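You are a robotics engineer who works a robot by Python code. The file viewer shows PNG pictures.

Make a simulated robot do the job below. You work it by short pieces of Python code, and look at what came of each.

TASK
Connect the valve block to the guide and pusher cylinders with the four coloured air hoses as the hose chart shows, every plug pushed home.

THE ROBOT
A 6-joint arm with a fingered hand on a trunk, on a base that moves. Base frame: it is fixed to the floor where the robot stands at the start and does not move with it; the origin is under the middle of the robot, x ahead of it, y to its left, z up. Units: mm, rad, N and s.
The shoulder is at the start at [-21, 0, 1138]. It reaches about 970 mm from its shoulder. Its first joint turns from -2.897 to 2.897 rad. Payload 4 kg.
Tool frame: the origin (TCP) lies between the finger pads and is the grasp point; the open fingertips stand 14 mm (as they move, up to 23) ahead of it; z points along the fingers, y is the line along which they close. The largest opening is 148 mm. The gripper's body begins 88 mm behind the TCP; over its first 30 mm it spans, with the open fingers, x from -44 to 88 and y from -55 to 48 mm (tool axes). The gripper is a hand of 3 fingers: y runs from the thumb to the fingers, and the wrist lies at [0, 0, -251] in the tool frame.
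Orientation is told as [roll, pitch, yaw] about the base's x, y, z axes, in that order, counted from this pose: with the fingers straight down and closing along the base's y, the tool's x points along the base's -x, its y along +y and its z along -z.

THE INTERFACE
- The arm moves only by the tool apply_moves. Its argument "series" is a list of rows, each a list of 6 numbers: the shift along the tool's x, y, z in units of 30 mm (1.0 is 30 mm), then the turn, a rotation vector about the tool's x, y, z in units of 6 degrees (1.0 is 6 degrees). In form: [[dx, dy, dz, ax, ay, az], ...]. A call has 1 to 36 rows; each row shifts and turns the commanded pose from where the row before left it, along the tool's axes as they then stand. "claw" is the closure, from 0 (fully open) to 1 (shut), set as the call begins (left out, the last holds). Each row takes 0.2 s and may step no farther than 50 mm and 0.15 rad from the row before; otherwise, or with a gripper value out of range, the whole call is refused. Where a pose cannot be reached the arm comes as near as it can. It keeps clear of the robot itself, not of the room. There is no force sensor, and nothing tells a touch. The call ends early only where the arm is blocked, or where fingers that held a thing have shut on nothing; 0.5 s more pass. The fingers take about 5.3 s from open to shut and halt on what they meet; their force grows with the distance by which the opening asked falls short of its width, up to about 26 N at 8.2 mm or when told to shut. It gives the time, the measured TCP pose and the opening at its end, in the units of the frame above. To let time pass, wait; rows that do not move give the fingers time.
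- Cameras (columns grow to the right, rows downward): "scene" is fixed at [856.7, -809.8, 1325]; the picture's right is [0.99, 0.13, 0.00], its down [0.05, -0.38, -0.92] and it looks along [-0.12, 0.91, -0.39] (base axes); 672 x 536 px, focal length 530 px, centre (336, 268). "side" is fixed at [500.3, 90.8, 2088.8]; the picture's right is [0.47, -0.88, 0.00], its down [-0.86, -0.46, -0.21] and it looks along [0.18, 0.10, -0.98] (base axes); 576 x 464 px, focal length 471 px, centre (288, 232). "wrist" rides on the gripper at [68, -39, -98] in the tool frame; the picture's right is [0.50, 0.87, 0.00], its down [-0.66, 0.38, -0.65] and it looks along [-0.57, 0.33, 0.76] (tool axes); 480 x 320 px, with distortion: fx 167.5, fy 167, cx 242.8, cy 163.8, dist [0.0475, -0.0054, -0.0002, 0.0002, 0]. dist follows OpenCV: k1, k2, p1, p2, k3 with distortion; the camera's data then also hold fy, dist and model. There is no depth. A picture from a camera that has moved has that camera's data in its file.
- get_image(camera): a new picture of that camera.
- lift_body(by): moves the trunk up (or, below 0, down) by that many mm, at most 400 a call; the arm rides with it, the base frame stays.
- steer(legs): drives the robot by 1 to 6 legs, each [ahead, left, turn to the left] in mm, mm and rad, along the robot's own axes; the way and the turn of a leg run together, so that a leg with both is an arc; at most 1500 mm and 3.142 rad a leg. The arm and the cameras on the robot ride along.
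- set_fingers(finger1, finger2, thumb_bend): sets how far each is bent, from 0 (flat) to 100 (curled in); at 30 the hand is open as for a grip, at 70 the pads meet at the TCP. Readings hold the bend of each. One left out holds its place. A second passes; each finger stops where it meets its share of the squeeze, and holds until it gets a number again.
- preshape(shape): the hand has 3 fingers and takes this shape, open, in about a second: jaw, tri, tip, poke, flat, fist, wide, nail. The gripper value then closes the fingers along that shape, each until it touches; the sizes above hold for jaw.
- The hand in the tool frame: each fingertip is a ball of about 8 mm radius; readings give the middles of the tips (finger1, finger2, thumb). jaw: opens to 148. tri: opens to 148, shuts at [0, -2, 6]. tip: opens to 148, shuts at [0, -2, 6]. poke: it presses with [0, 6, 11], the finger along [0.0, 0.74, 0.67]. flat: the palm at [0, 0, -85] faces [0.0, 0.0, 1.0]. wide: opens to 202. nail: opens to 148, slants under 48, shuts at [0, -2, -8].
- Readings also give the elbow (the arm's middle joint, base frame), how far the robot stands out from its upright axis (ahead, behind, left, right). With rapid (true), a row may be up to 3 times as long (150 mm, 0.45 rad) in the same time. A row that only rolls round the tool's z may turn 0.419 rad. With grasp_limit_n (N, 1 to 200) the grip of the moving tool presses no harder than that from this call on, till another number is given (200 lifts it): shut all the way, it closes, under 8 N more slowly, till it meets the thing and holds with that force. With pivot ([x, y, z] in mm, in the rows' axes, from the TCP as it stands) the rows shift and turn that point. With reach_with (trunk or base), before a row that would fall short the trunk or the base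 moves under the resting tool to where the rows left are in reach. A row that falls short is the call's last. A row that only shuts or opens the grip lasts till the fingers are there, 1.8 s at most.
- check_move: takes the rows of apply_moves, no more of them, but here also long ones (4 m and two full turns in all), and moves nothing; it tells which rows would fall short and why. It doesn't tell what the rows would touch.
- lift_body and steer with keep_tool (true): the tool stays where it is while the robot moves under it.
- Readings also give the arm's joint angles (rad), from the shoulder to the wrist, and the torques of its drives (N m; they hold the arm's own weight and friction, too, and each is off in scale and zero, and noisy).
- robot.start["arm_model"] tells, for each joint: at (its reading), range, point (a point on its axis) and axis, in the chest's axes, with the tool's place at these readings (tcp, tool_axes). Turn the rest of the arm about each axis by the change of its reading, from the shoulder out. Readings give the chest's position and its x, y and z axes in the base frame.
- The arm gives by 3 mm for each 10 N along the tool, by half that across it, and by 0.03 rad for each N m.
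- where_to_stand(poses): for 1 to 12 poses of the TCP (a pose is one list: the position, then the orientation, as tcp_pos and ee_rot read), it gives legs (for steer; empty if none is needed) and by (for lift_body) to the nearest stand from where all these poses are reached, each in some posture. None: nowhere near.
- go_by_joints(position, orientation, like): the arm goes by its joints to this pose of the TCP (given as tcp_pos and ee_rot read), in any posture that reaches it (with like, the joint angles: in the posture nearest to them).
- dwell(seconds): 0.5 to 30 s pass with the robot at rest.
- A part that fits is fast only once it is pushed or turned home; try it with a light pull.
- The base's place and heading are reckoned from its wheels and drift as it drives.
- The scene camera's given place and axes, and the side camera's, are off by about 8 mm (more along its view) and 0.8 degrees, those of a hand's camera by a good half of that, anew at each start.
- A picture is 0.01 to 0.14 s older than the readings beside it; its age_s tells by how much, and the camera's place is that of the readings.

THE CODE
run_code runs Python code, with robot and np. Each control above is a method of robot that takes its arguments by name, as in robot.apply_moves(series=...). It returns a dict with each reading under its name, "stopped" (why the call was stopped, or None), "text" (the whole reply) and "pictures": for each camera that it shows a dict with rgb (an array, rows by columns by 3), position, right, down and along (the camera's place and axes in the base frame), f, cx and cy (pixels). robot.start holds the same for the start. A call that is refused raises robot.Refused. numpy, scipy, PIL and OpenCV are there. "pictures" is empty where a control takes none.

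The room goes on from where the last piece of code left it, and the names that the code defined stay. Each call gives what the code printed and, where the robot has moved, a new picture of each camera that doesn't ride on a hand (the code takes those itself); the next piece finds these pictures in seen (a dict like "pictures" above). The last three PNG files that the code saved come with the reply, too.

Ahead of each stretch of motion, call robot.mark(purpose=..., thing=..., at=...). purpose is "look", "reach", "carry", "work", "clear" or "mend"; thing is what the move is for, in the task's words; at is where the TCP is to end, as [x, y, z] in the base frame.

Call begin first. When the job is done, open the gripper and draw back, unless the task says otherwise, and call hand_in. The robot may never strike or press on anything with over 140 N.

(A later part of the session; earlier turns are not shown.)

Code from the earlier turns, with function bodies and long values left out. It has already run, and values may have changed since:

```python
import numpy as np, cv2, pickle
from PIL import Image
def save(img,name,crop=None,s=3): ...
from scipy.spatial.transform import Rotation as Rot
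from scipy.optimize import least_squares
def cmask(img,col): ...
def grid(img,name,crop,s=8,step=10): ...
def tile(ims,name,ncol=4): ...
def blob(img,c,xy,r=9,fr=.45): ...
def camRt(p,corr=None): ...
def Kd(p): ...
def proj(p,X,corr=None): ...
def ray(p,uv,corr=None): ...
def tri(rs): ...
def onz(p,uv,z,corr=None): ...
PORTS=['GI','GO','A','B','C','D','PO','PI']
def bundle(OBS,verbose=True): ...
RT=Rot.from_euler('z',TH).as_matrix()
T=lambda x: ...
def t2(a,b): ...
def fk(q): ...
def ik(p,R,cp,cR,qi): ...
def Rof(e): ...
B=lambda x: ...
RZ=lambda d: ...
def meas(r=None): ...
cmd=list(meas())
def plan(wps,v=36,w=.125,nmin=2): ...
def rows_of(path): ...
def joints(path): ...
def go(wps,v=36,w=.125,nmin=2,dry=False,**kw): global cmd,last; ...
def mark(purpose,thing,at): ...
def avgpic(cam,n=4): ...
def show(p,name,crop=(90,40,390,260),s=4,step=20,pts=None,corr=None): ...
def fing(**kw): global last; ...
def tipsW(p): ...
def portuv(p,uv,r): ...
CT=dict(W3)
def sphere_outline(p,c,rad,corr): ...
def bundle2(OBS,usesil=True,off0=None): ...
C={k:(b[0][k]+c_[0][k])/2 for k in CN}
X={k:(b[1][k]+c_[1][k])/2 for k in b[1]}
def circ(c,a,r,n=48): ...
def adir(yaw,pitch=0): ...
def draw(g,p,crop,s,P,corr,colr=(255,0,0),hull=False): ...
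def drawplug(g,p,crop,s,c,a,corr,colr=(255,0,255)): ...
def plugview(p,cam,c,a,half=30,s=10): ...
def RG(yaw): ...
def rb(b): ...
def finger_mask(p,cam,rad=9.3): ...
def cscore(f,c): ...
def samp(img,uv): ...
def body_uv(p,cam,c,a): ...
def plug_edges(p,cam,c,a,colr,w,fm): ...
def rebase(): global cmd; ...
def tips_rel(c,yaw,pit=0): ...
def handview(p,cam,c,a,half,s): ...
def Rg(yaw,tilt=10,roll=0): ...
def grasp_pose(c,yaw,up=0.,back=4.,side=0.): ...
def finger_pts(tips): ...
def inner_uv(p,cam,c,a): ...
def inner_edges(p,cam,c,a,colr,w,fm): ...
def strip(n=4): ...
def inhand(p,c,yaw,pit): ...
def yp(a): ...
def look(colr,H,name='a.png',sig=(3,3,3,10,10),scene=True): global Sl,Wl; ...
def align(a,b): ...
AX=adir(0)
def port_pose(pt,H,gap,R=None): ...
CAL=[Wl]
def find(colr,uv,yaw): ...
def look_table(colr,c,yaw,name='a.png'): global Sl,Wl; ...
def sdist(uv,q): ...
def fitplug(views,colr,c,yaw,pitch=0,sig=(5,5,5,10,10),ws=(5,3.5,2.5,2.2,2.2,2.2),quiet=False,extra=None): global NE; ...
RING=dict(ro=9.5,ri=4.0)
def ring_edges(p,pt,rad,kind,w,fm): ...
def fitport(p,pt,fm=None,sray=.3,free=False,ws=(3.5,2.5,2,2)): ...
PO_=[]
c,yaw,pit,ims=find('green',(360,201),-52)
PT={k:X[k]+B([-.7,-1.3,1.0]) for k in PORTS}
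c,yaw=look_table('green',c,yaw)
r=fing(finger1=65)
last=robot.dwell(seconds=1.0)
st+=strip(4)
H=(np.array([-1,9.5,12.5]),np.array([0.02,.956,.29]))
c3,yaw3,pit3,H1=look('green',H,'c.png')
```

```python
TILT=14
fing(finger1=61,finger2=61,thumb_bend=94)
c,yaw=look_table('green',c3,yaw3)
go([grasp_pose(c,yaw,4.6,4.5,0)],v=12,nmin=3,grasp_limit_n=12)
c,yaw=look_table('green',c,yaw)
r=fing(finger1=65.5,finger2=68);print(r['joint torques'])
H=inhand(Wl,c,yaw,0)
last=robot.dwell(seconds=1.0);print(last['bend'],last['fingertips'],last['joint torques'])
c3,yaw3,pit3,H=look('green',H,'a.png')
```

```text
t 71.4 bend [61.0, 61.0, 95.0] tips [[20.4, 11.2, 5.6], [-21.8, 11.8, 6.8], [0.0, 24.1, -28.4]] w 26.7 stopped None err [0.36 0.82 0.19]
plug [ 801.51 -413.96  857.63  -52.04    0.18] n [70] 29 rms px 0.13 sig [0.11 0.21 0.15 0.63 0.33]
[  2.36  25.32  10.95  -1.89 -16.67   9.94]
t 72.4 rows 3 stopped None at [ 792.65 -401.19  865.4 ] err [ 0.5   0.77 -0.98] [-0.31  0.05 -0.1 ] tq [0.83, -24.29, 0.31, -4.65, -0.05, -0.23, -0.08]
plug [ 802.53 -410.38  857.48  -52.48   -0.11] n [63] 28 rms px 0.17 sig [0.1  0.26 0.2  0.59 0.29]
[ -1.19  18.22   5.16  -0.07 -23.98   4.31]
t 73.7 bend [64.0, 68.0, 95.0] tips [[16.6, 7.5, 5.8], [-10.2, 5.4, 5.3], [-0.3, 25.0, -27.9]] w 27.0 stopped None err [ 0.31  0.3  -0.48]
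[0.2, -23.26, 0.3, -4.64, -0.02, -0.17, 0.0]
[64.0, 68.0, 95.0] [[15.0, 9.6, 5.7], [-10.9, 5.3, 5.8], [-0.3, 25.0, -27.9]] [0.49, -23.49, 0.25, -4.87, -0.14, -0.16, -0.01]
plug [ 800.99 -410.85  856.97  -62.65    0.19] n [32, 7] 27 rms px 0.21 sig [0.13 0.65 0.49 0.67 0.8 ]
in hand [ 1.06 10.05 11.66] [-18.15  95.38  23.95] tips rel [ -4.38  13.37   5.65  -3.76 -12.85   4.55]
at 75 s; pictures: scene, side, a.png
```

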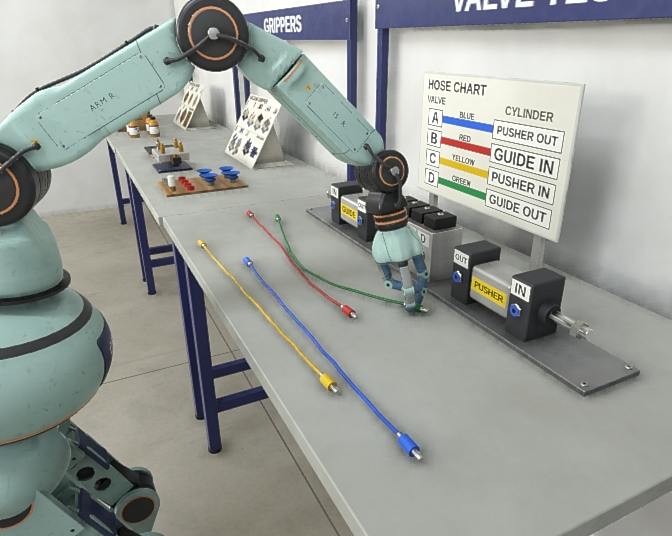

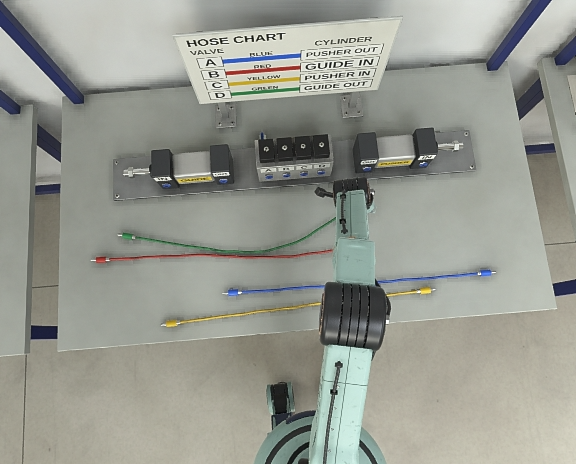

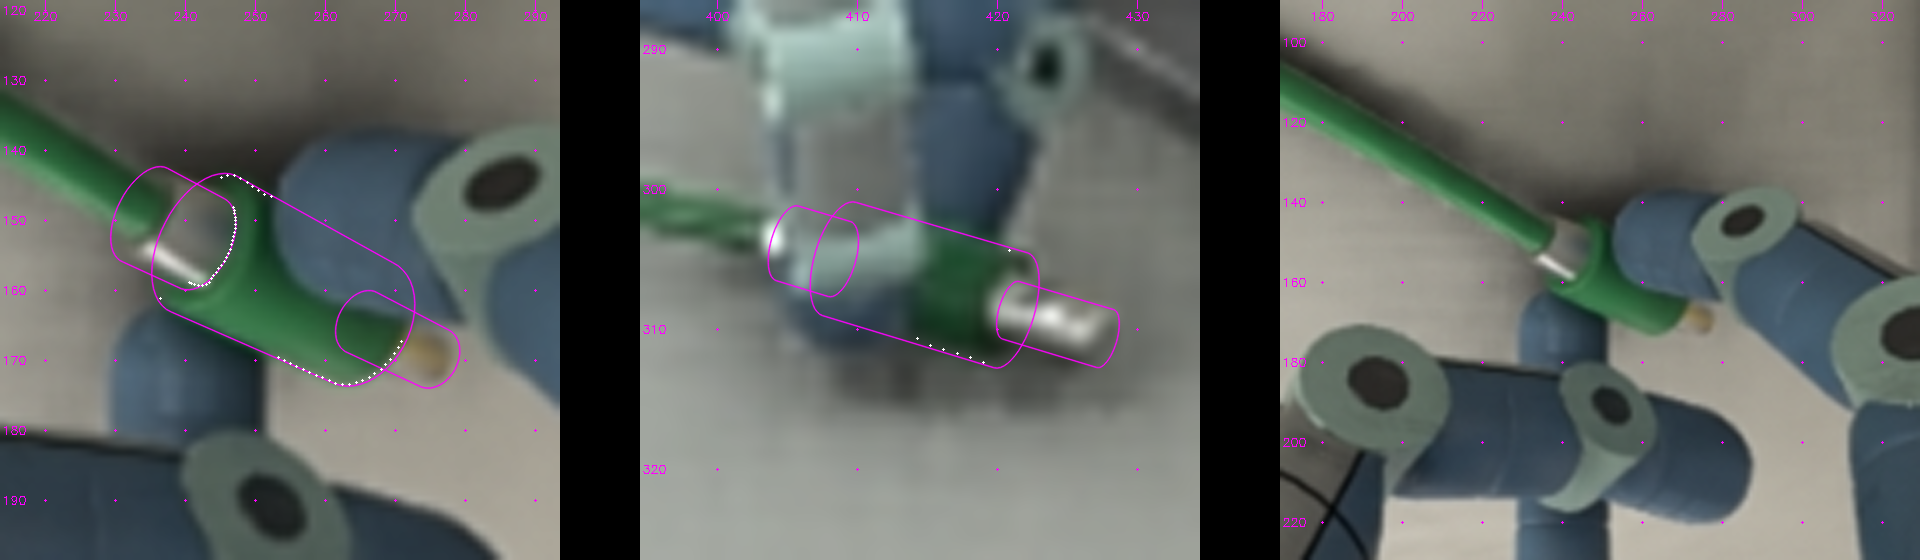

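```python
fing(finger1=64.7,finger2=64.7)
c,yaw=look_table('green',c3,yaw3)
go([grasp_pose(c,yaw,1.6,4.,0)],v=12,nmin=4)
c,yaw=look_table('green',c,yaw,'a.png');print(last['fingertips'])
fitplug([(Wl,'wrist'),(Sl,'scene')],'green',c,yaw,0,(5,5,5,10,1))
r=fing(finger1=70,finger2=70);print(r['joint torques'])
H=inhand(Wl,c,yaw,0)
c3,yaw3,pit3,H=look('green',H,'b.png')
```

```text
t 76.0 bend [64.0, 64.0, 95.0] tips [[16.7, 10.6, 5.2], [-16.6, 9.8, 6.1], [1.2, 25.3, -28.7]] w 26.3 stopped None err [ 0.36  0.38 -0.68]
plug [ 800.9  -410.93  857.51  -60.12   -0.1 ] n [49] 27 rms px 0.22 sig [0.11 0.25 0.18 0.58 0.29]
[ -3.14  15.52   5.7    0.9  -17.55   4.76]
t 77.3 rows 4 stopped None at [ 793.2  -397.25  863.5 ] err [-0.37  0.92  0.12] [-0.31 -0.11 -0.04] tq [0.28, -23.47, 0.31, -4.69, -0.16, -0.12, -0.02]
plug [ 799.73 -414.5   857.64  -59.81    0.14] n [43] 21 rms px 0.16 sig [0.11 0.25 0.15 0.61 0.31]
[ -6.54  19.65   3.43  -7.3  -13.64   2.39]
[[16.7, 10.6, 5.2], [-16.6, 9.8, 6.1], [0.8, 24.7, -27.7]]
plug [ 799.95 -413.48  858.43  -59.96    0.04] n [43, 8] 21 rms px 0.14 sig [0.13 0.51 0.38 0.64 0.65]
t 78.6 bend [65.0, 64.0, 96.0] tips [[13.5, 7.1, 9.4], [-14.6, 6.6, 9.2], [0.1, 25.1, -29.0]] w 28.5 stopped None err [-0.64  0.86  3.12]
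[-0.28, -19.55, 0.12, -2.92, 0.27, 0.12, -0.03]
plug [ 801.35 -412.35  857.75  -60.12    0.47] n [26, 9] 19 rms px 0.14 sig [0.19 0.58 0.41 1.03 1.11]
in hand [-0.2  14.5  12.79] [-0.03 97.02 24.23] tips rel [ -8.01  13.7    1.5   -8.53 -14.4    1.55]
at 79 s; pictures: scene, side, a.png, b.png
```

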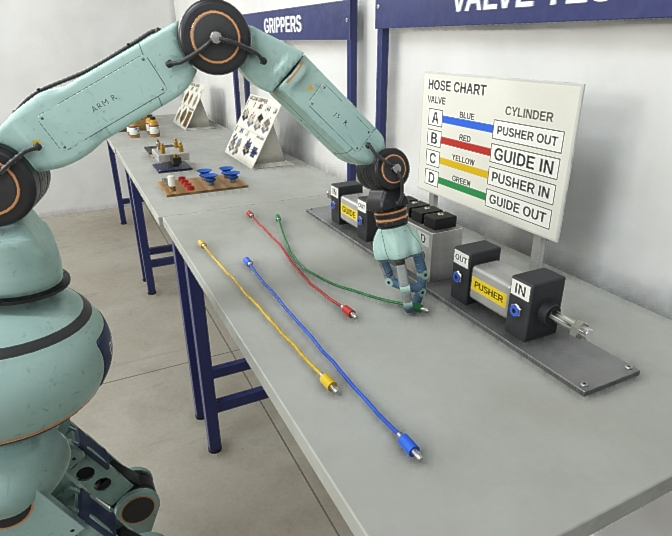

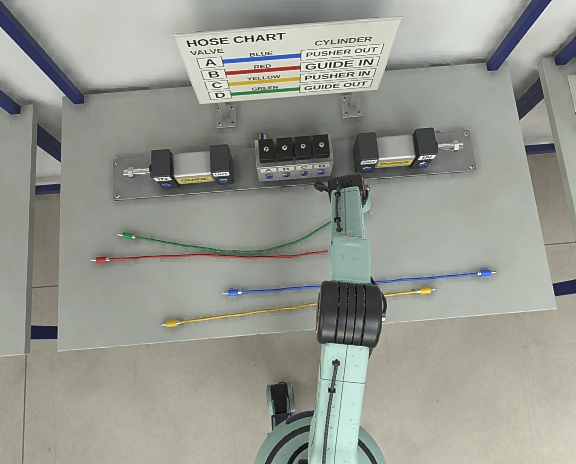

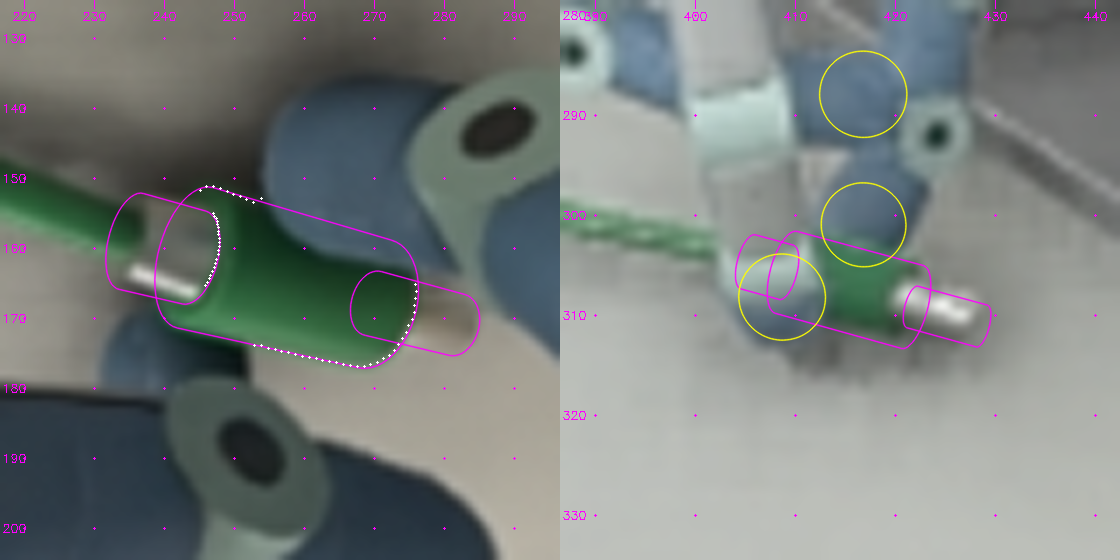

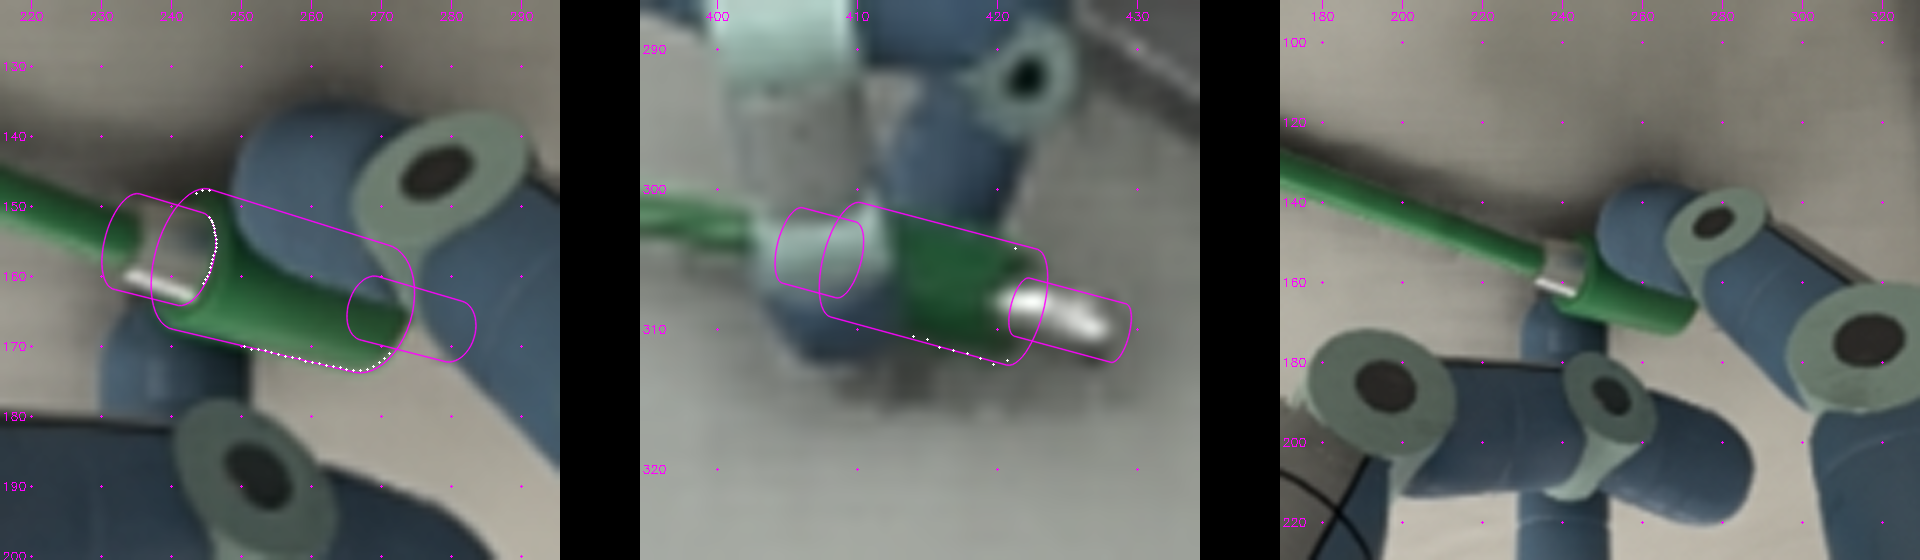

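```python
mark('carry','green hose plug to valve port D',port_pose(PT['D'],H,5)[0])
go([(cmd[0]+B([0,0,18]),cmd[1])],v=8);print(last['bend'],last['fingertips'])
c3,yaw3,pit3,H1=look('green',H,'b.png')
```

```text
t 80.0 rows 5 stopped None at [ 792.99 -398.3   882.  ] err [-0.58 -0.13  0.62] [-0.11  0.    0.07] tq [0.38, -24.01, 0.28, -4.84, -0.18, -0.08, 0.0]
[65.0, 64.0, 94.0] [[13.3, 5.5, 9.4], [-14.2, 7.6, 10.5], [0.3, 23.3, -29.1]]
plug [ 801.72 -411.92  871.2   -57.91    3.1 ] n [21, 7] 14 rms px 0.14 sig [0.25 0.63 0.45 1.48 1.37]
in hand [ 0.78 13.04 14.41] [ 3.71 98.1  19.05] tips rel [ -7.88  12.83   3.44  -6.63 -14.73   2.84]
at 80 s; pictures: scene, side, b.png
```

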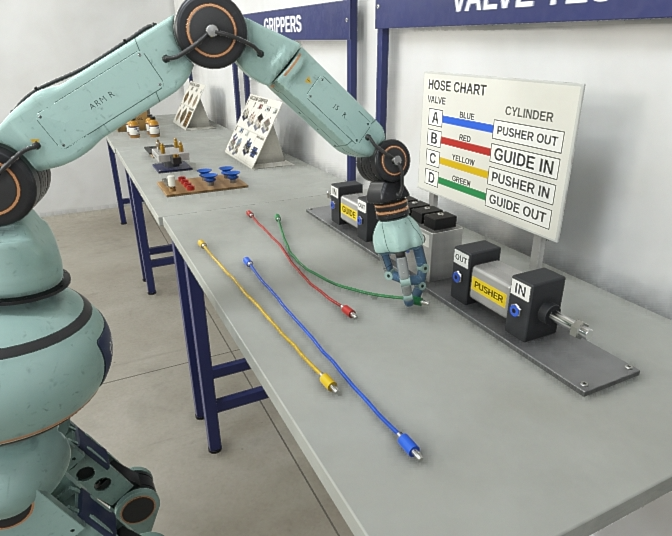

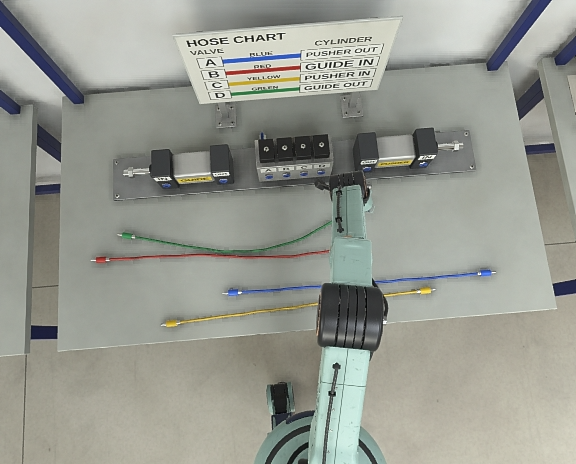

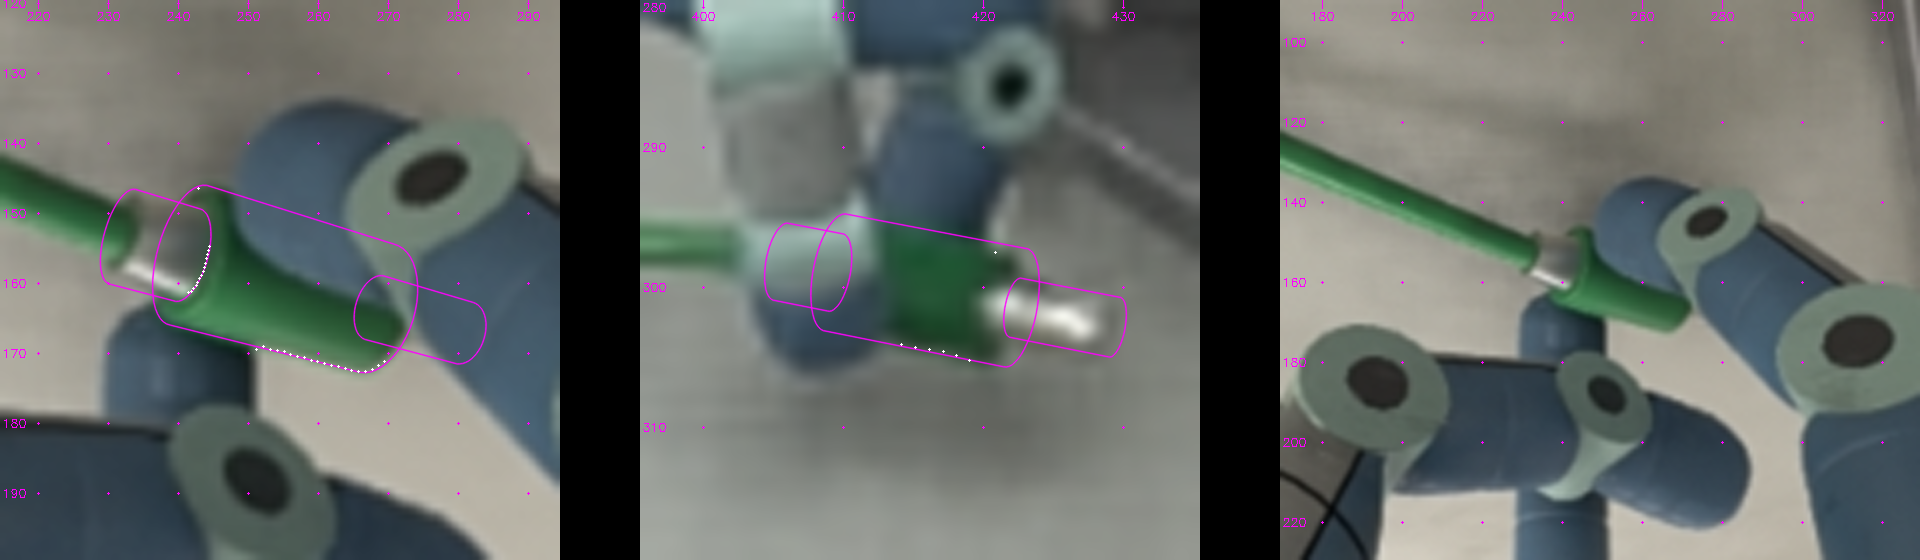

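```python
def unit(v):v=np.asarray(v,float);return v/np.linalg.norm(v)
def look(colr,H,name='a.png',port=None,hh=2.6):
    global Wl,Sl,REL
    Wl=avgpic('wrist');Sl=avgpic('scene');P,R=Wl['tool'];mid=tipsW(Wl)[:2].mean(0)
    def extra(c,a):
        l=unit(np.cross([0,0,1],a));up=np.cross(a,l)
        return np.array([((mid-c)@l)/.6,((mid-c)@up-hh)/1.0])
    c,yaw,pit,ims=fitplug([(Wl,'wrist')],colr,P+R@H[0],*yp(R@H[1]),(4,4,4,10,10),extra=extra)
    H2=inhand(Wl,c,yaw,pit);print('in hand',H2[0],H2[1]*100,'tips rel',tips_rel(c,yaw,pit)[:2].ravel(),last['bend'],last['fingertips'][:2])
    crop=(215,120,335,210);g=grid(np.clip(255*(Wl['rgb']/255.)**.8,0,255).astype(np.uint8),None,crop,8,10);drawplug(g,Wl,crop,8,c,adir(yaw,pit),C['wrist'])
    if port:
        fm=finger_mask(Wl,'wrist');a=adir(yaw,pit)
        for pts in(np.r_[circ(c-a*13,a,8.7),circ(c+a*13.7,a,8.7)],np.r_[circ(c,a,4.7),circ(c+a*27.7,a,4.7)]):
            cv2.fillConvexPoly(fm,cv2.convexHull(proj(Wl,pts,C['wrist']).round().astype(np.int32)),1)
        d,E=fitports(Wl,fm);pt=PT[port]+d
        for rr in(8.9,4.2):draw(g,Wl,crop,8,circ(pt,AX,rr),C['wrist'],(255,255,0))
        for e in E:cv2.circle(g,(int((e[0]-crop[0]+.5)*8),int((e[1]-crop[1]+.5)*8)),1,(255,255,255),-1)
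        REL=T(c+a*27-pt);print('port shift',T(d),'stem tip - port',REL,'yaw,pitch',round(yaw,1),round(pit,1))
    u,v=proj(Sl,c,C['scene']).round().astype(int)
    g2=grid(Sl['rgb'],None,(u-30,v-36,u+30,v+36),10,10)
    Image.fromarray(np.hstack([g,g2])).save(name)
    return c,yaw,pit,H2
DONE=[]
def fitports(p,fm,sig=(.6,2.5,.6)):
    ks=[]
    for k in PORTS:
        R,t=camRt(p,C['wrist']);z=(PT[k]-t)@R[:,2]
        if k in DONE or z<30 or z>200:continue
        u,v=proj(p,PT[k],C['wrist'])
        if 10<u<470 and 10<v<310:ks.append(k)
    x=np.zeros(3);allE=np.zeros((0,2))
    for w in(4,3,2.2,2,2):
        Es=[(k,rad,ring_edges(p,PT[k]+B(x),rad,kind,w if kind=='o' else min(w,3),fm)) for k in ks for rad,kind in((8.9,'o'),(4.2,'i'))]
        def res(x):return np.concatenate([x/sig]+[sdist(proj(p,circ(PT[k]+B(x),AX,rad,72),C['wrist']),E)/1.0 for k,rad,E in Es if len(E)])
        s=least_squares(res,x+1e-3,loss='soft_l1',diff_step=None);x=s.x
    print('ports',[(k,len(E)) for k,r_,E in Es],'rms',round(np.sqrt(np.mean(s.fun**2)),2))
    return B(x),np.concatenate([allE]+[E for _,_,E in Es])
H=(H1[0],unit([.02,.99,.125]))
tg=port_pose(PT['D'],H,10)
go([(B([790,-355,915]),Rg(-40,12)),(tg[0]+B([-25,-3,0]),Rg(-10,8)),tg],v=18,w=.10)
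c3,yaw3,pit3,H1=look('green',H,'a.png','D')
```

```text
t 83.0 rows 13 stopped None at [ 823.41 -310.44  924.9 ] err [-0.35  1.3  -0.48] [ 0.07 -0.02 -0.23] tq [0.19, -24.56, 0.14, -5.21, 0.06, -0.22, 0.03]
plug [ 838.58 -312.15  915.27   -2.03    2.27] n [31] 17 rms px 0.27 sig [0.79 0.81 1.01 0.96 1.59]
in hand [-1.35 13.87 11.47] [-1.14 99.62  8.63] tips rel [ -7.14  15.57   0.78  -7.86 -12.54   1.17] [65.0, 64.0, 95.0] [[14.3, 7.0, 10.1], [-13.8, 6.0, 9.6]]
ports [('B', 37), ('B', 57), ('C', 37), ('C', 72), ('D', 0), ('D', 0)] rms 0.26
port shift [ 0.71 -0.87  1.31] stem tip - port [-10.67  -0.96   2.31] yaw,pitch -2.0 2.3
at 83 s; pictures: scene, side, a.png
```

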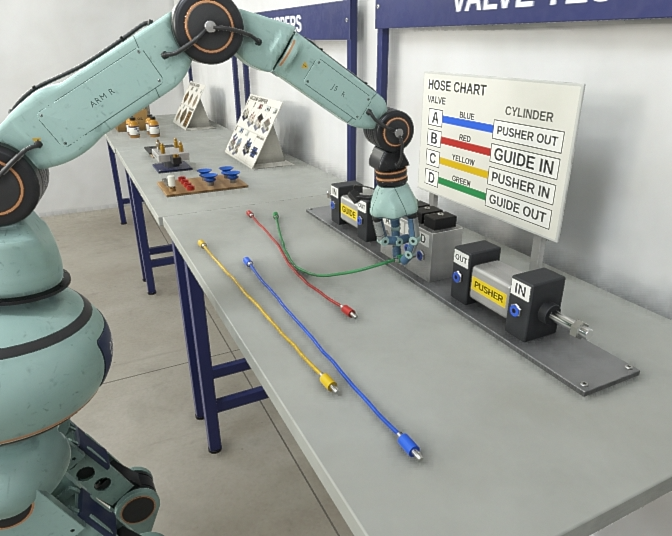

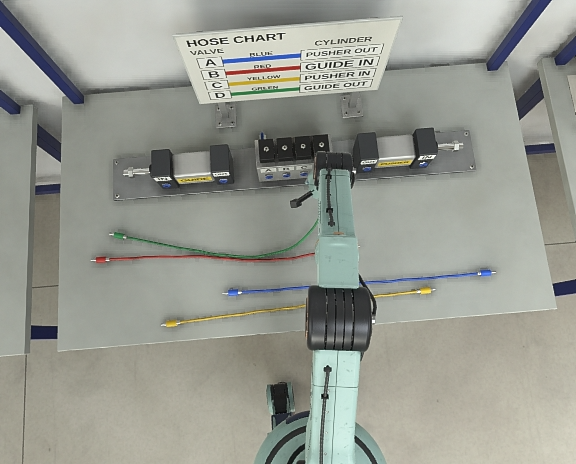

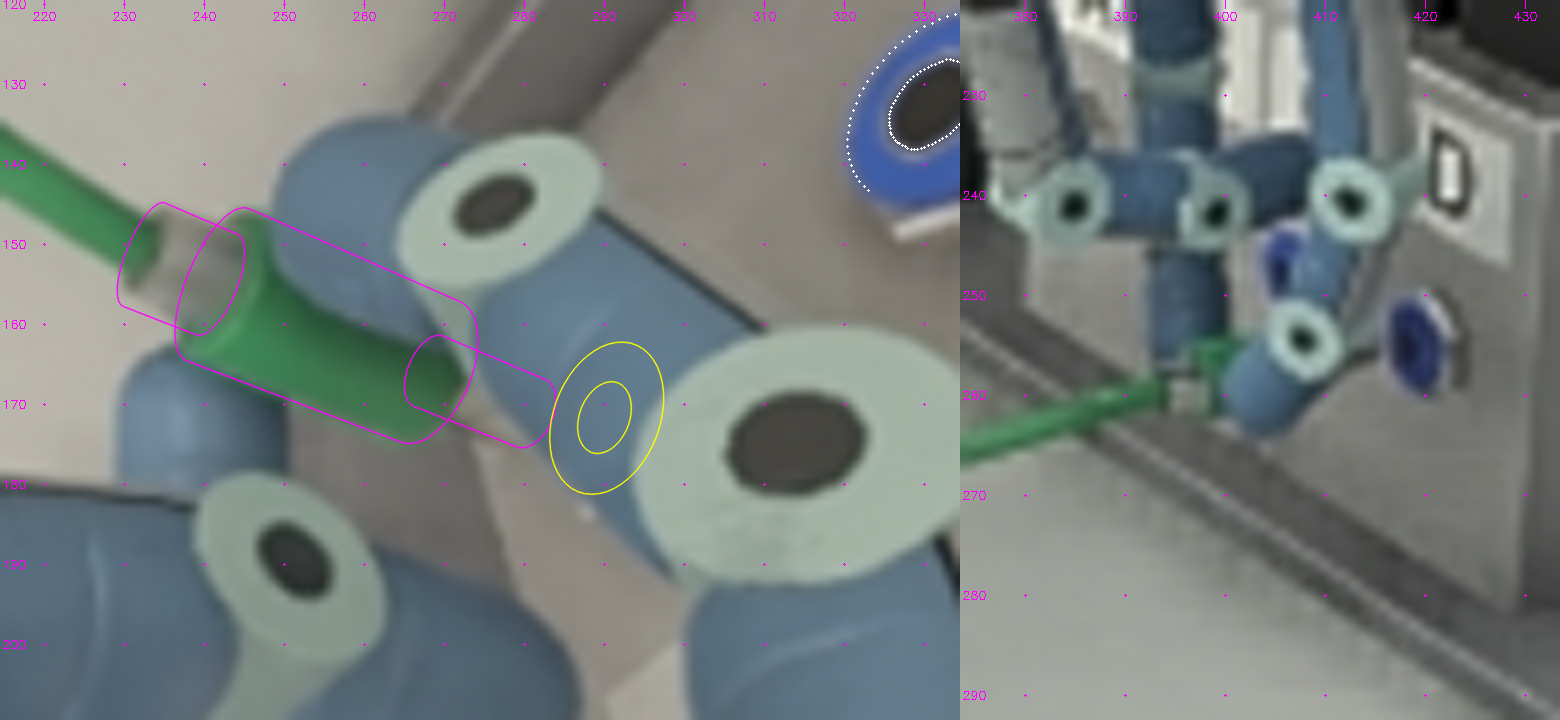

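```python
RCT,tCT=camRt(CT)
def avgpic(cam,n=4):
    if cam=='wrist':
        for _ in range(2):robot.get_image(camera=cam)
    ps=[robot.get_image(camera=cam)['pictures'][cam] for _ in range(n)]
    p=dict(ps[-1]); p['rgb']=np.mean([q['rgb'].astype(float) for q in ps],0).round().astype(np.uint8)
    p['tool']=meas();p['cmd']=tuple(cmd);p['tips']=np.array(last['fingertips'])
    if cam=='wrist':
        R,t=camRt(p);Rt=R@RCT.T;p['tool']=(t-Rt@tCT,Rt)
    return p
for i in range(3):print(robot.get_image(camera='wrist')['pictures']['wrist']['position'])
c3,yaw3,pit3,H1=look('green',H,'a.png','D')
print(T(Wl['tool'][0]-meas()[0]),T(Wl['tool'][0]-cmd[0]))
fm=finger_mask(Wl,'wrist');print(T(fitports(Wl,fm,(5,5,5))[0]))
for p in CAL:
    R,t=camRt(p);print(T(t-R@RCT.T@tCT-p['tool'][0]),T(fitports(p,finger_mask(p,'wrist'),(5,5,5))[0]))
```

```text
[ 780.3  221.1 1018.4]
[ 780.3  221.1 1018.4]
[ 780.3  221.1 1018.4]
plug [ 838.19 -311.75  915.77   -2.27    1.49] n [31] 20 rms px 0.17 sig [0.59 0.61 0.77 0.84 1.24]
in hand [-0.82 13.07 12.46] [-1.67 99.48 10.03] tips rel [ -6.83  15.16   0.16  -7.44 -12.96   0.55] [65.0, 64.0, 95.0] [[14.3, 7.0, 10.1], [-13.8, 6.0, 9.6]]
ports [('B', 37), ('B', 56), ('C', 37), ('C', 72), ('D', 0), ('D', 0)] rms 0.26
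port shift [ 0.71 -0.88  1.31] stem tip - port [-11.06  -0.67   2.45] yaw,pitch -2.3 1.5
[ 0.26 -0.17  1.58] [-0.08  1.14  1.1 ]
ports [('B', 37), ('B', 56), ('C', 37), ('C', 72), ('D', 0), ('D', 0)] rms 0.2
[ 0.7  -0.88  1.33]
ports [('B', 36), ('B', 58), ('C', 36), ('C', 72), ('D', 0), ('D', 0)] rms 0.17
[ 0.75 -1.12  0.66] [ 0.95 -0.04  0.42]
ports [('B', 36), ('B', 55), ('C', 37), ('C', 72), ('D', 11), ('D', 0)] rms 0.19
[ 0.25  0.59 -1.61] [ 0.01  0.01 -1.1 ]
at 83 s; pictures: a.png
```

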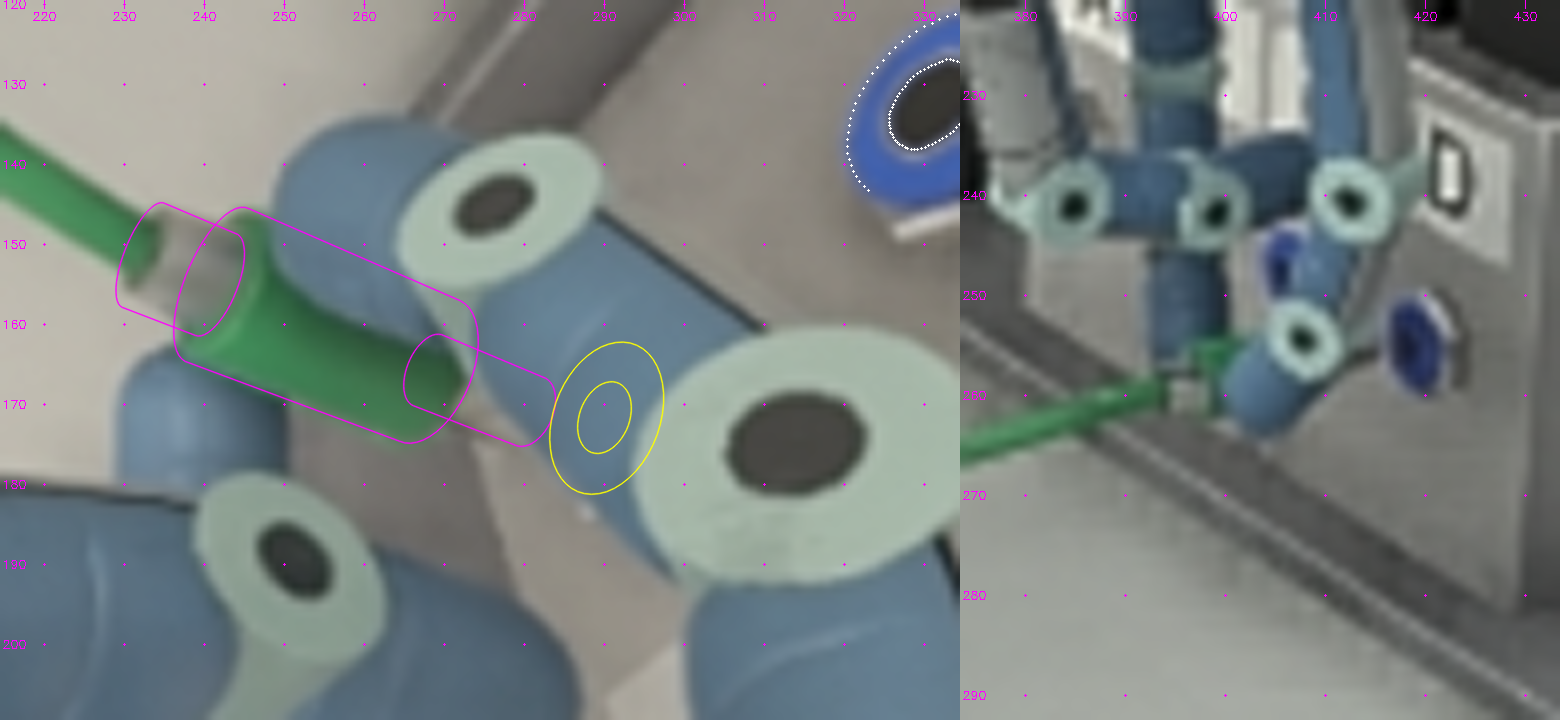

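```python
BIAS=B([-.2,.8,0])
def avgpic(cam,n=4,contact=False):
    if cam=='wrist':
        for _ in range(2):robot.get_image(camera=cam)
    ps=[robot.get_image(camera=cam)['pictures'][cam] for _ in range(n)]
    p=dict(ps[-1]); p['rgb']=np.mean([q['rgb'].astype(float) for q in ps],0).round().astype(np.uint8)
    p['cmd']=tuple(cmd);p['tips']=np.array(last['fingertips']);P,R=meas()
    Ps=[P,cmd[0]+BIAS];Rs=[R,cmd[1]];w=[.4,.4 if np.linalg.norm(P-Ps[1])<2.2 else 0.001];wr=[.5,.15]
    if cam=='wrist':
        Rc,t=camRt(p);Rt=Rc@RCT.T;Ps.append(t-Rt@tCT);Rs.append(Rt);w.append(.2);wr.append(.35)
    P=np.average(Ps,0,w);R=Rot.from_matrix(Rs).mean(wr).as_matrix();p['tool']=(P,R)
    if cam=='wrist':
        Rc=R@RCT;p.update(position=P+R@tCT,right=Rc[:,0],down=Rc[:,1],along=Rc[:,2])
    return p
def tips_rel(c,yaw,pit=0):
    F=RT@RZ(yaw)@Rot.from_euler('y',-pit,degrees=True).as_matrix()
    return (tipsW(Wl)-c)@F
def corrected(H,yaw,pit,gap,gain=1.):
    tip=cmd[0]+cmd[1]@(H[0]+27*H[1]);dR=Rot.from_rotvec(gain*Rot.from_matrix(align(adir(yaw,pit),AX)).as_rotvec()).as_matrix()
    return tip+B(np.array([-gap,0,0])-REL)+dR@(cmd[0]-tip),dR@cmd[1]
H=H1
go([corrected(H,yaw3,pit3,3)],v=6,nmin=3)
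c3,yaw3,pit3,H1=look('green',H,'a.png','D')
```

```text
t 84.2 rows 4 stopped None at [ 831.74 -310.86  924.1 ] err [-0.3   1.85  0.09] [-0.16 -0.14  0.19] tq [0.01, -23.71, 0.28, -5.66, 0.0, -0.14, 0.03]
plug [ 846.13 -312.2   913.43   -2.65    6.63] n [31] 26 rms px 0.15 sig [0.47 0.46 0.58 0.87 1.17]
in hand [-1.01 13.23 11.87] [-6.85 99.75 -1.45] tips rel [ -7.24  14.84   1.93  -6.44 -13.97   2.81] [64.0, 65.0, 94.0] [[14.3, 7.0, 10.1], [-14.5, 5.8, 9.1]]
ports [('B', 37), ('B', 56), ('C', 36), ('C', 72), ('D', 0), ('D', 0)] rms 0.2
port shift [ 0.4  -0.45  0.03] stem tip - port [-2.99 -1.72  3.8 ] yaw,pitch -2.7 6.6
at 86 s; pictures: scene, side, a.png
```

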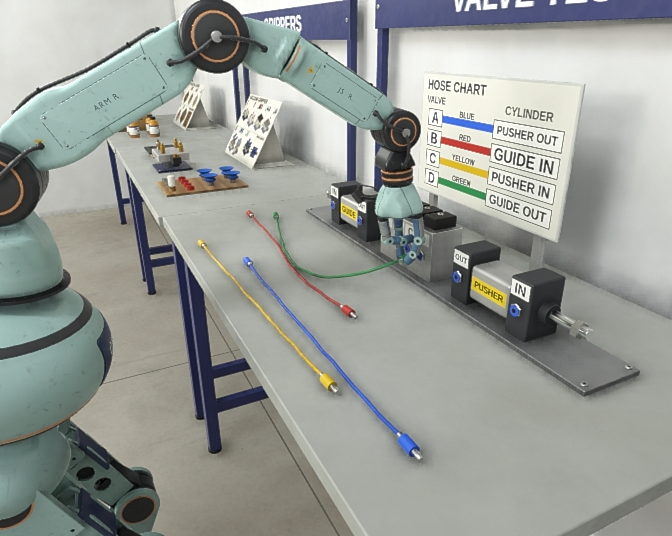

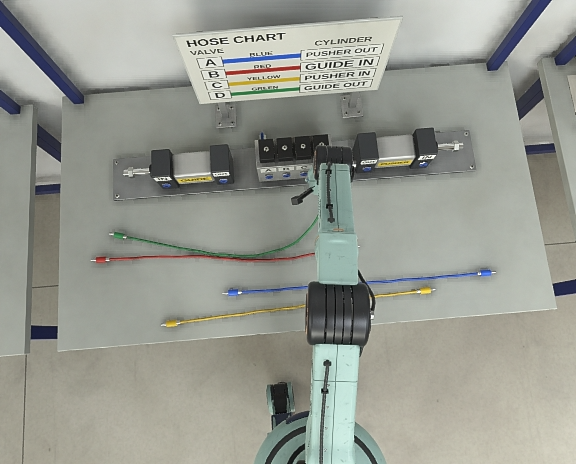

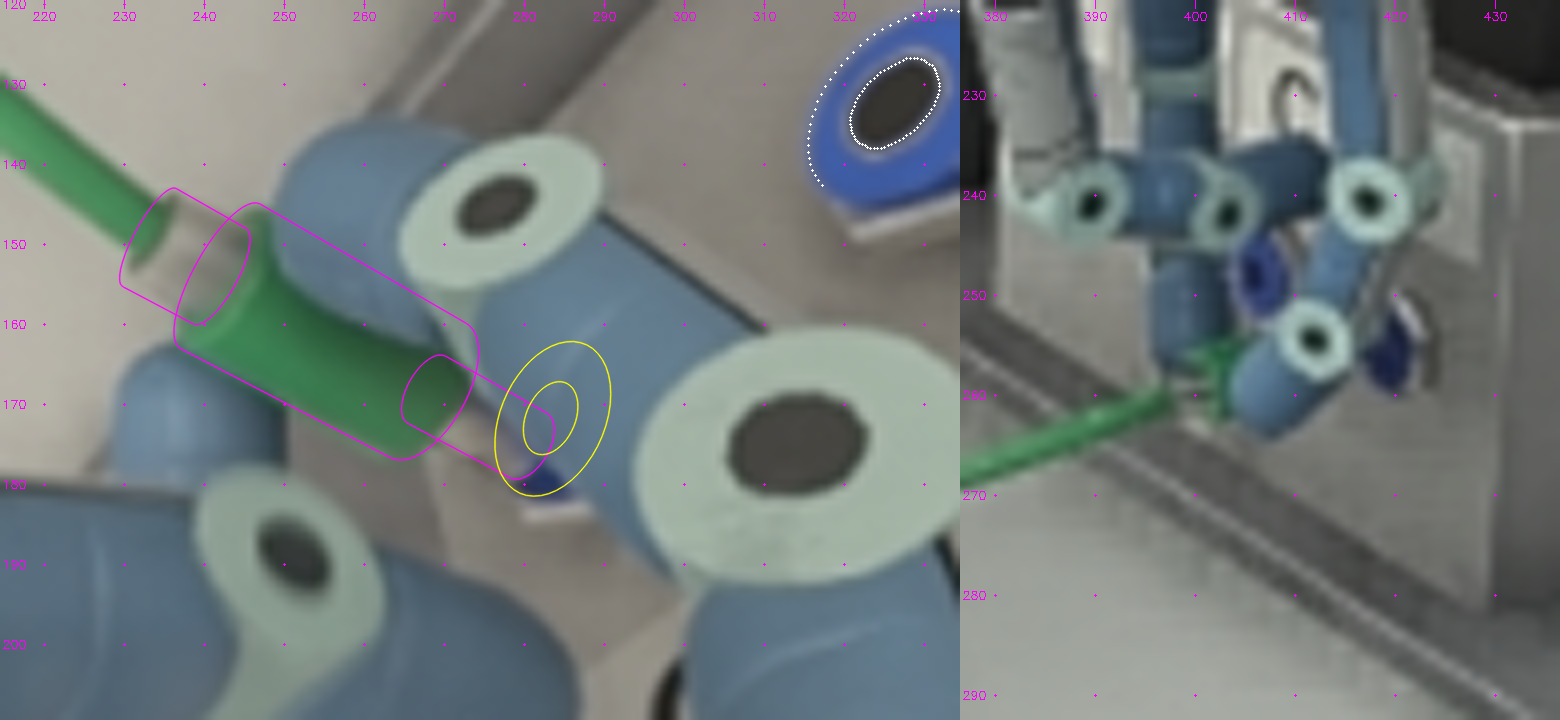

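```python
H=H1
c3,yaw3,pit3,H=look('green',H,'b.png','D')
assert NE>15
def enter(yaw,pit,depth,arm=34):
    a=T(adir(yaw,pit));lev=np.array([0,a[1],a[2]])*arm;base=cmd[0]-B(REL);R=cmd[1]
    return [(base+B([-1.5,0,0]),R),(base+B([2.5,0,0]+.1*lev),R),(base+B([5.5,0,0]+.7*lev),R),(base+B([depth,0,0]+lev),R)]
go(enter(yaw3,pit3,8),v=2.5)
c3,yaw3,pit3,H1=look('green',H,'a.png','D')
```

```text
plug [ 846.21 -312.17  913.62   -3.91   10.08] n [31] 25 rms px 0.14 sig [0.44 0.42 0.53 0.94 1.21]
in hand [-0.99 13.34 11.67] [-8.97 99.32 -7.49] tips rel [ -7.54  14.64   2.23  -6.08 -14.16   2.95] [64.0, 65.0, 94.0] [[14.3, 7.0, 10.1], [-14.5, 5.8, 9.1]]
ports [('B', 37), ('B', 56), ('C', 36), ('C', 72), ('D', 0), ('D', 0)] rms 0.21
port shift [ 0.4  -0.44  0.03] stem tip - port [-3.18 -2.27  5.6 ] yaw,pitch -3.9 10.1
t 95.1 rows 10 stopped None at [ 841.88 -312.35  923.4 ] err [-1.34  0.37 -0.96] [-0.16 -0.14  0.19] tq [0.25, -25.0, 0.24, -5.23, 0.01, -0.14, -0.02]
plug [ 856.5  -313.13  915.41   -3.58    8.96] n [0] 0 rms px 0.1 sig [3.97 1.35 1.61 9.55 9.76]
in hand [-1.4  13.23 10.01] [-8.4  99.5  -5.44] tips rel [-8.01  9.63  3.21 -5.93 -9.65  2.18] [67.0, 67.0, 96.0] [[8.9, 5.9, 7.3], [-10.5, 6.4, 8.1]]
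ports [('B', 37), ('B', 56), ('C', 36), ('C', 72), ('D', 0), ('D', 0)] rms 0.25
port shift [ 0.86 -0.55 -0.43] stem tip - port [ 6.75 -2.97  7.33] yaw,pitch -3.6 9.0
at 95 s; pictures: scene, side, b.png, a.png
```

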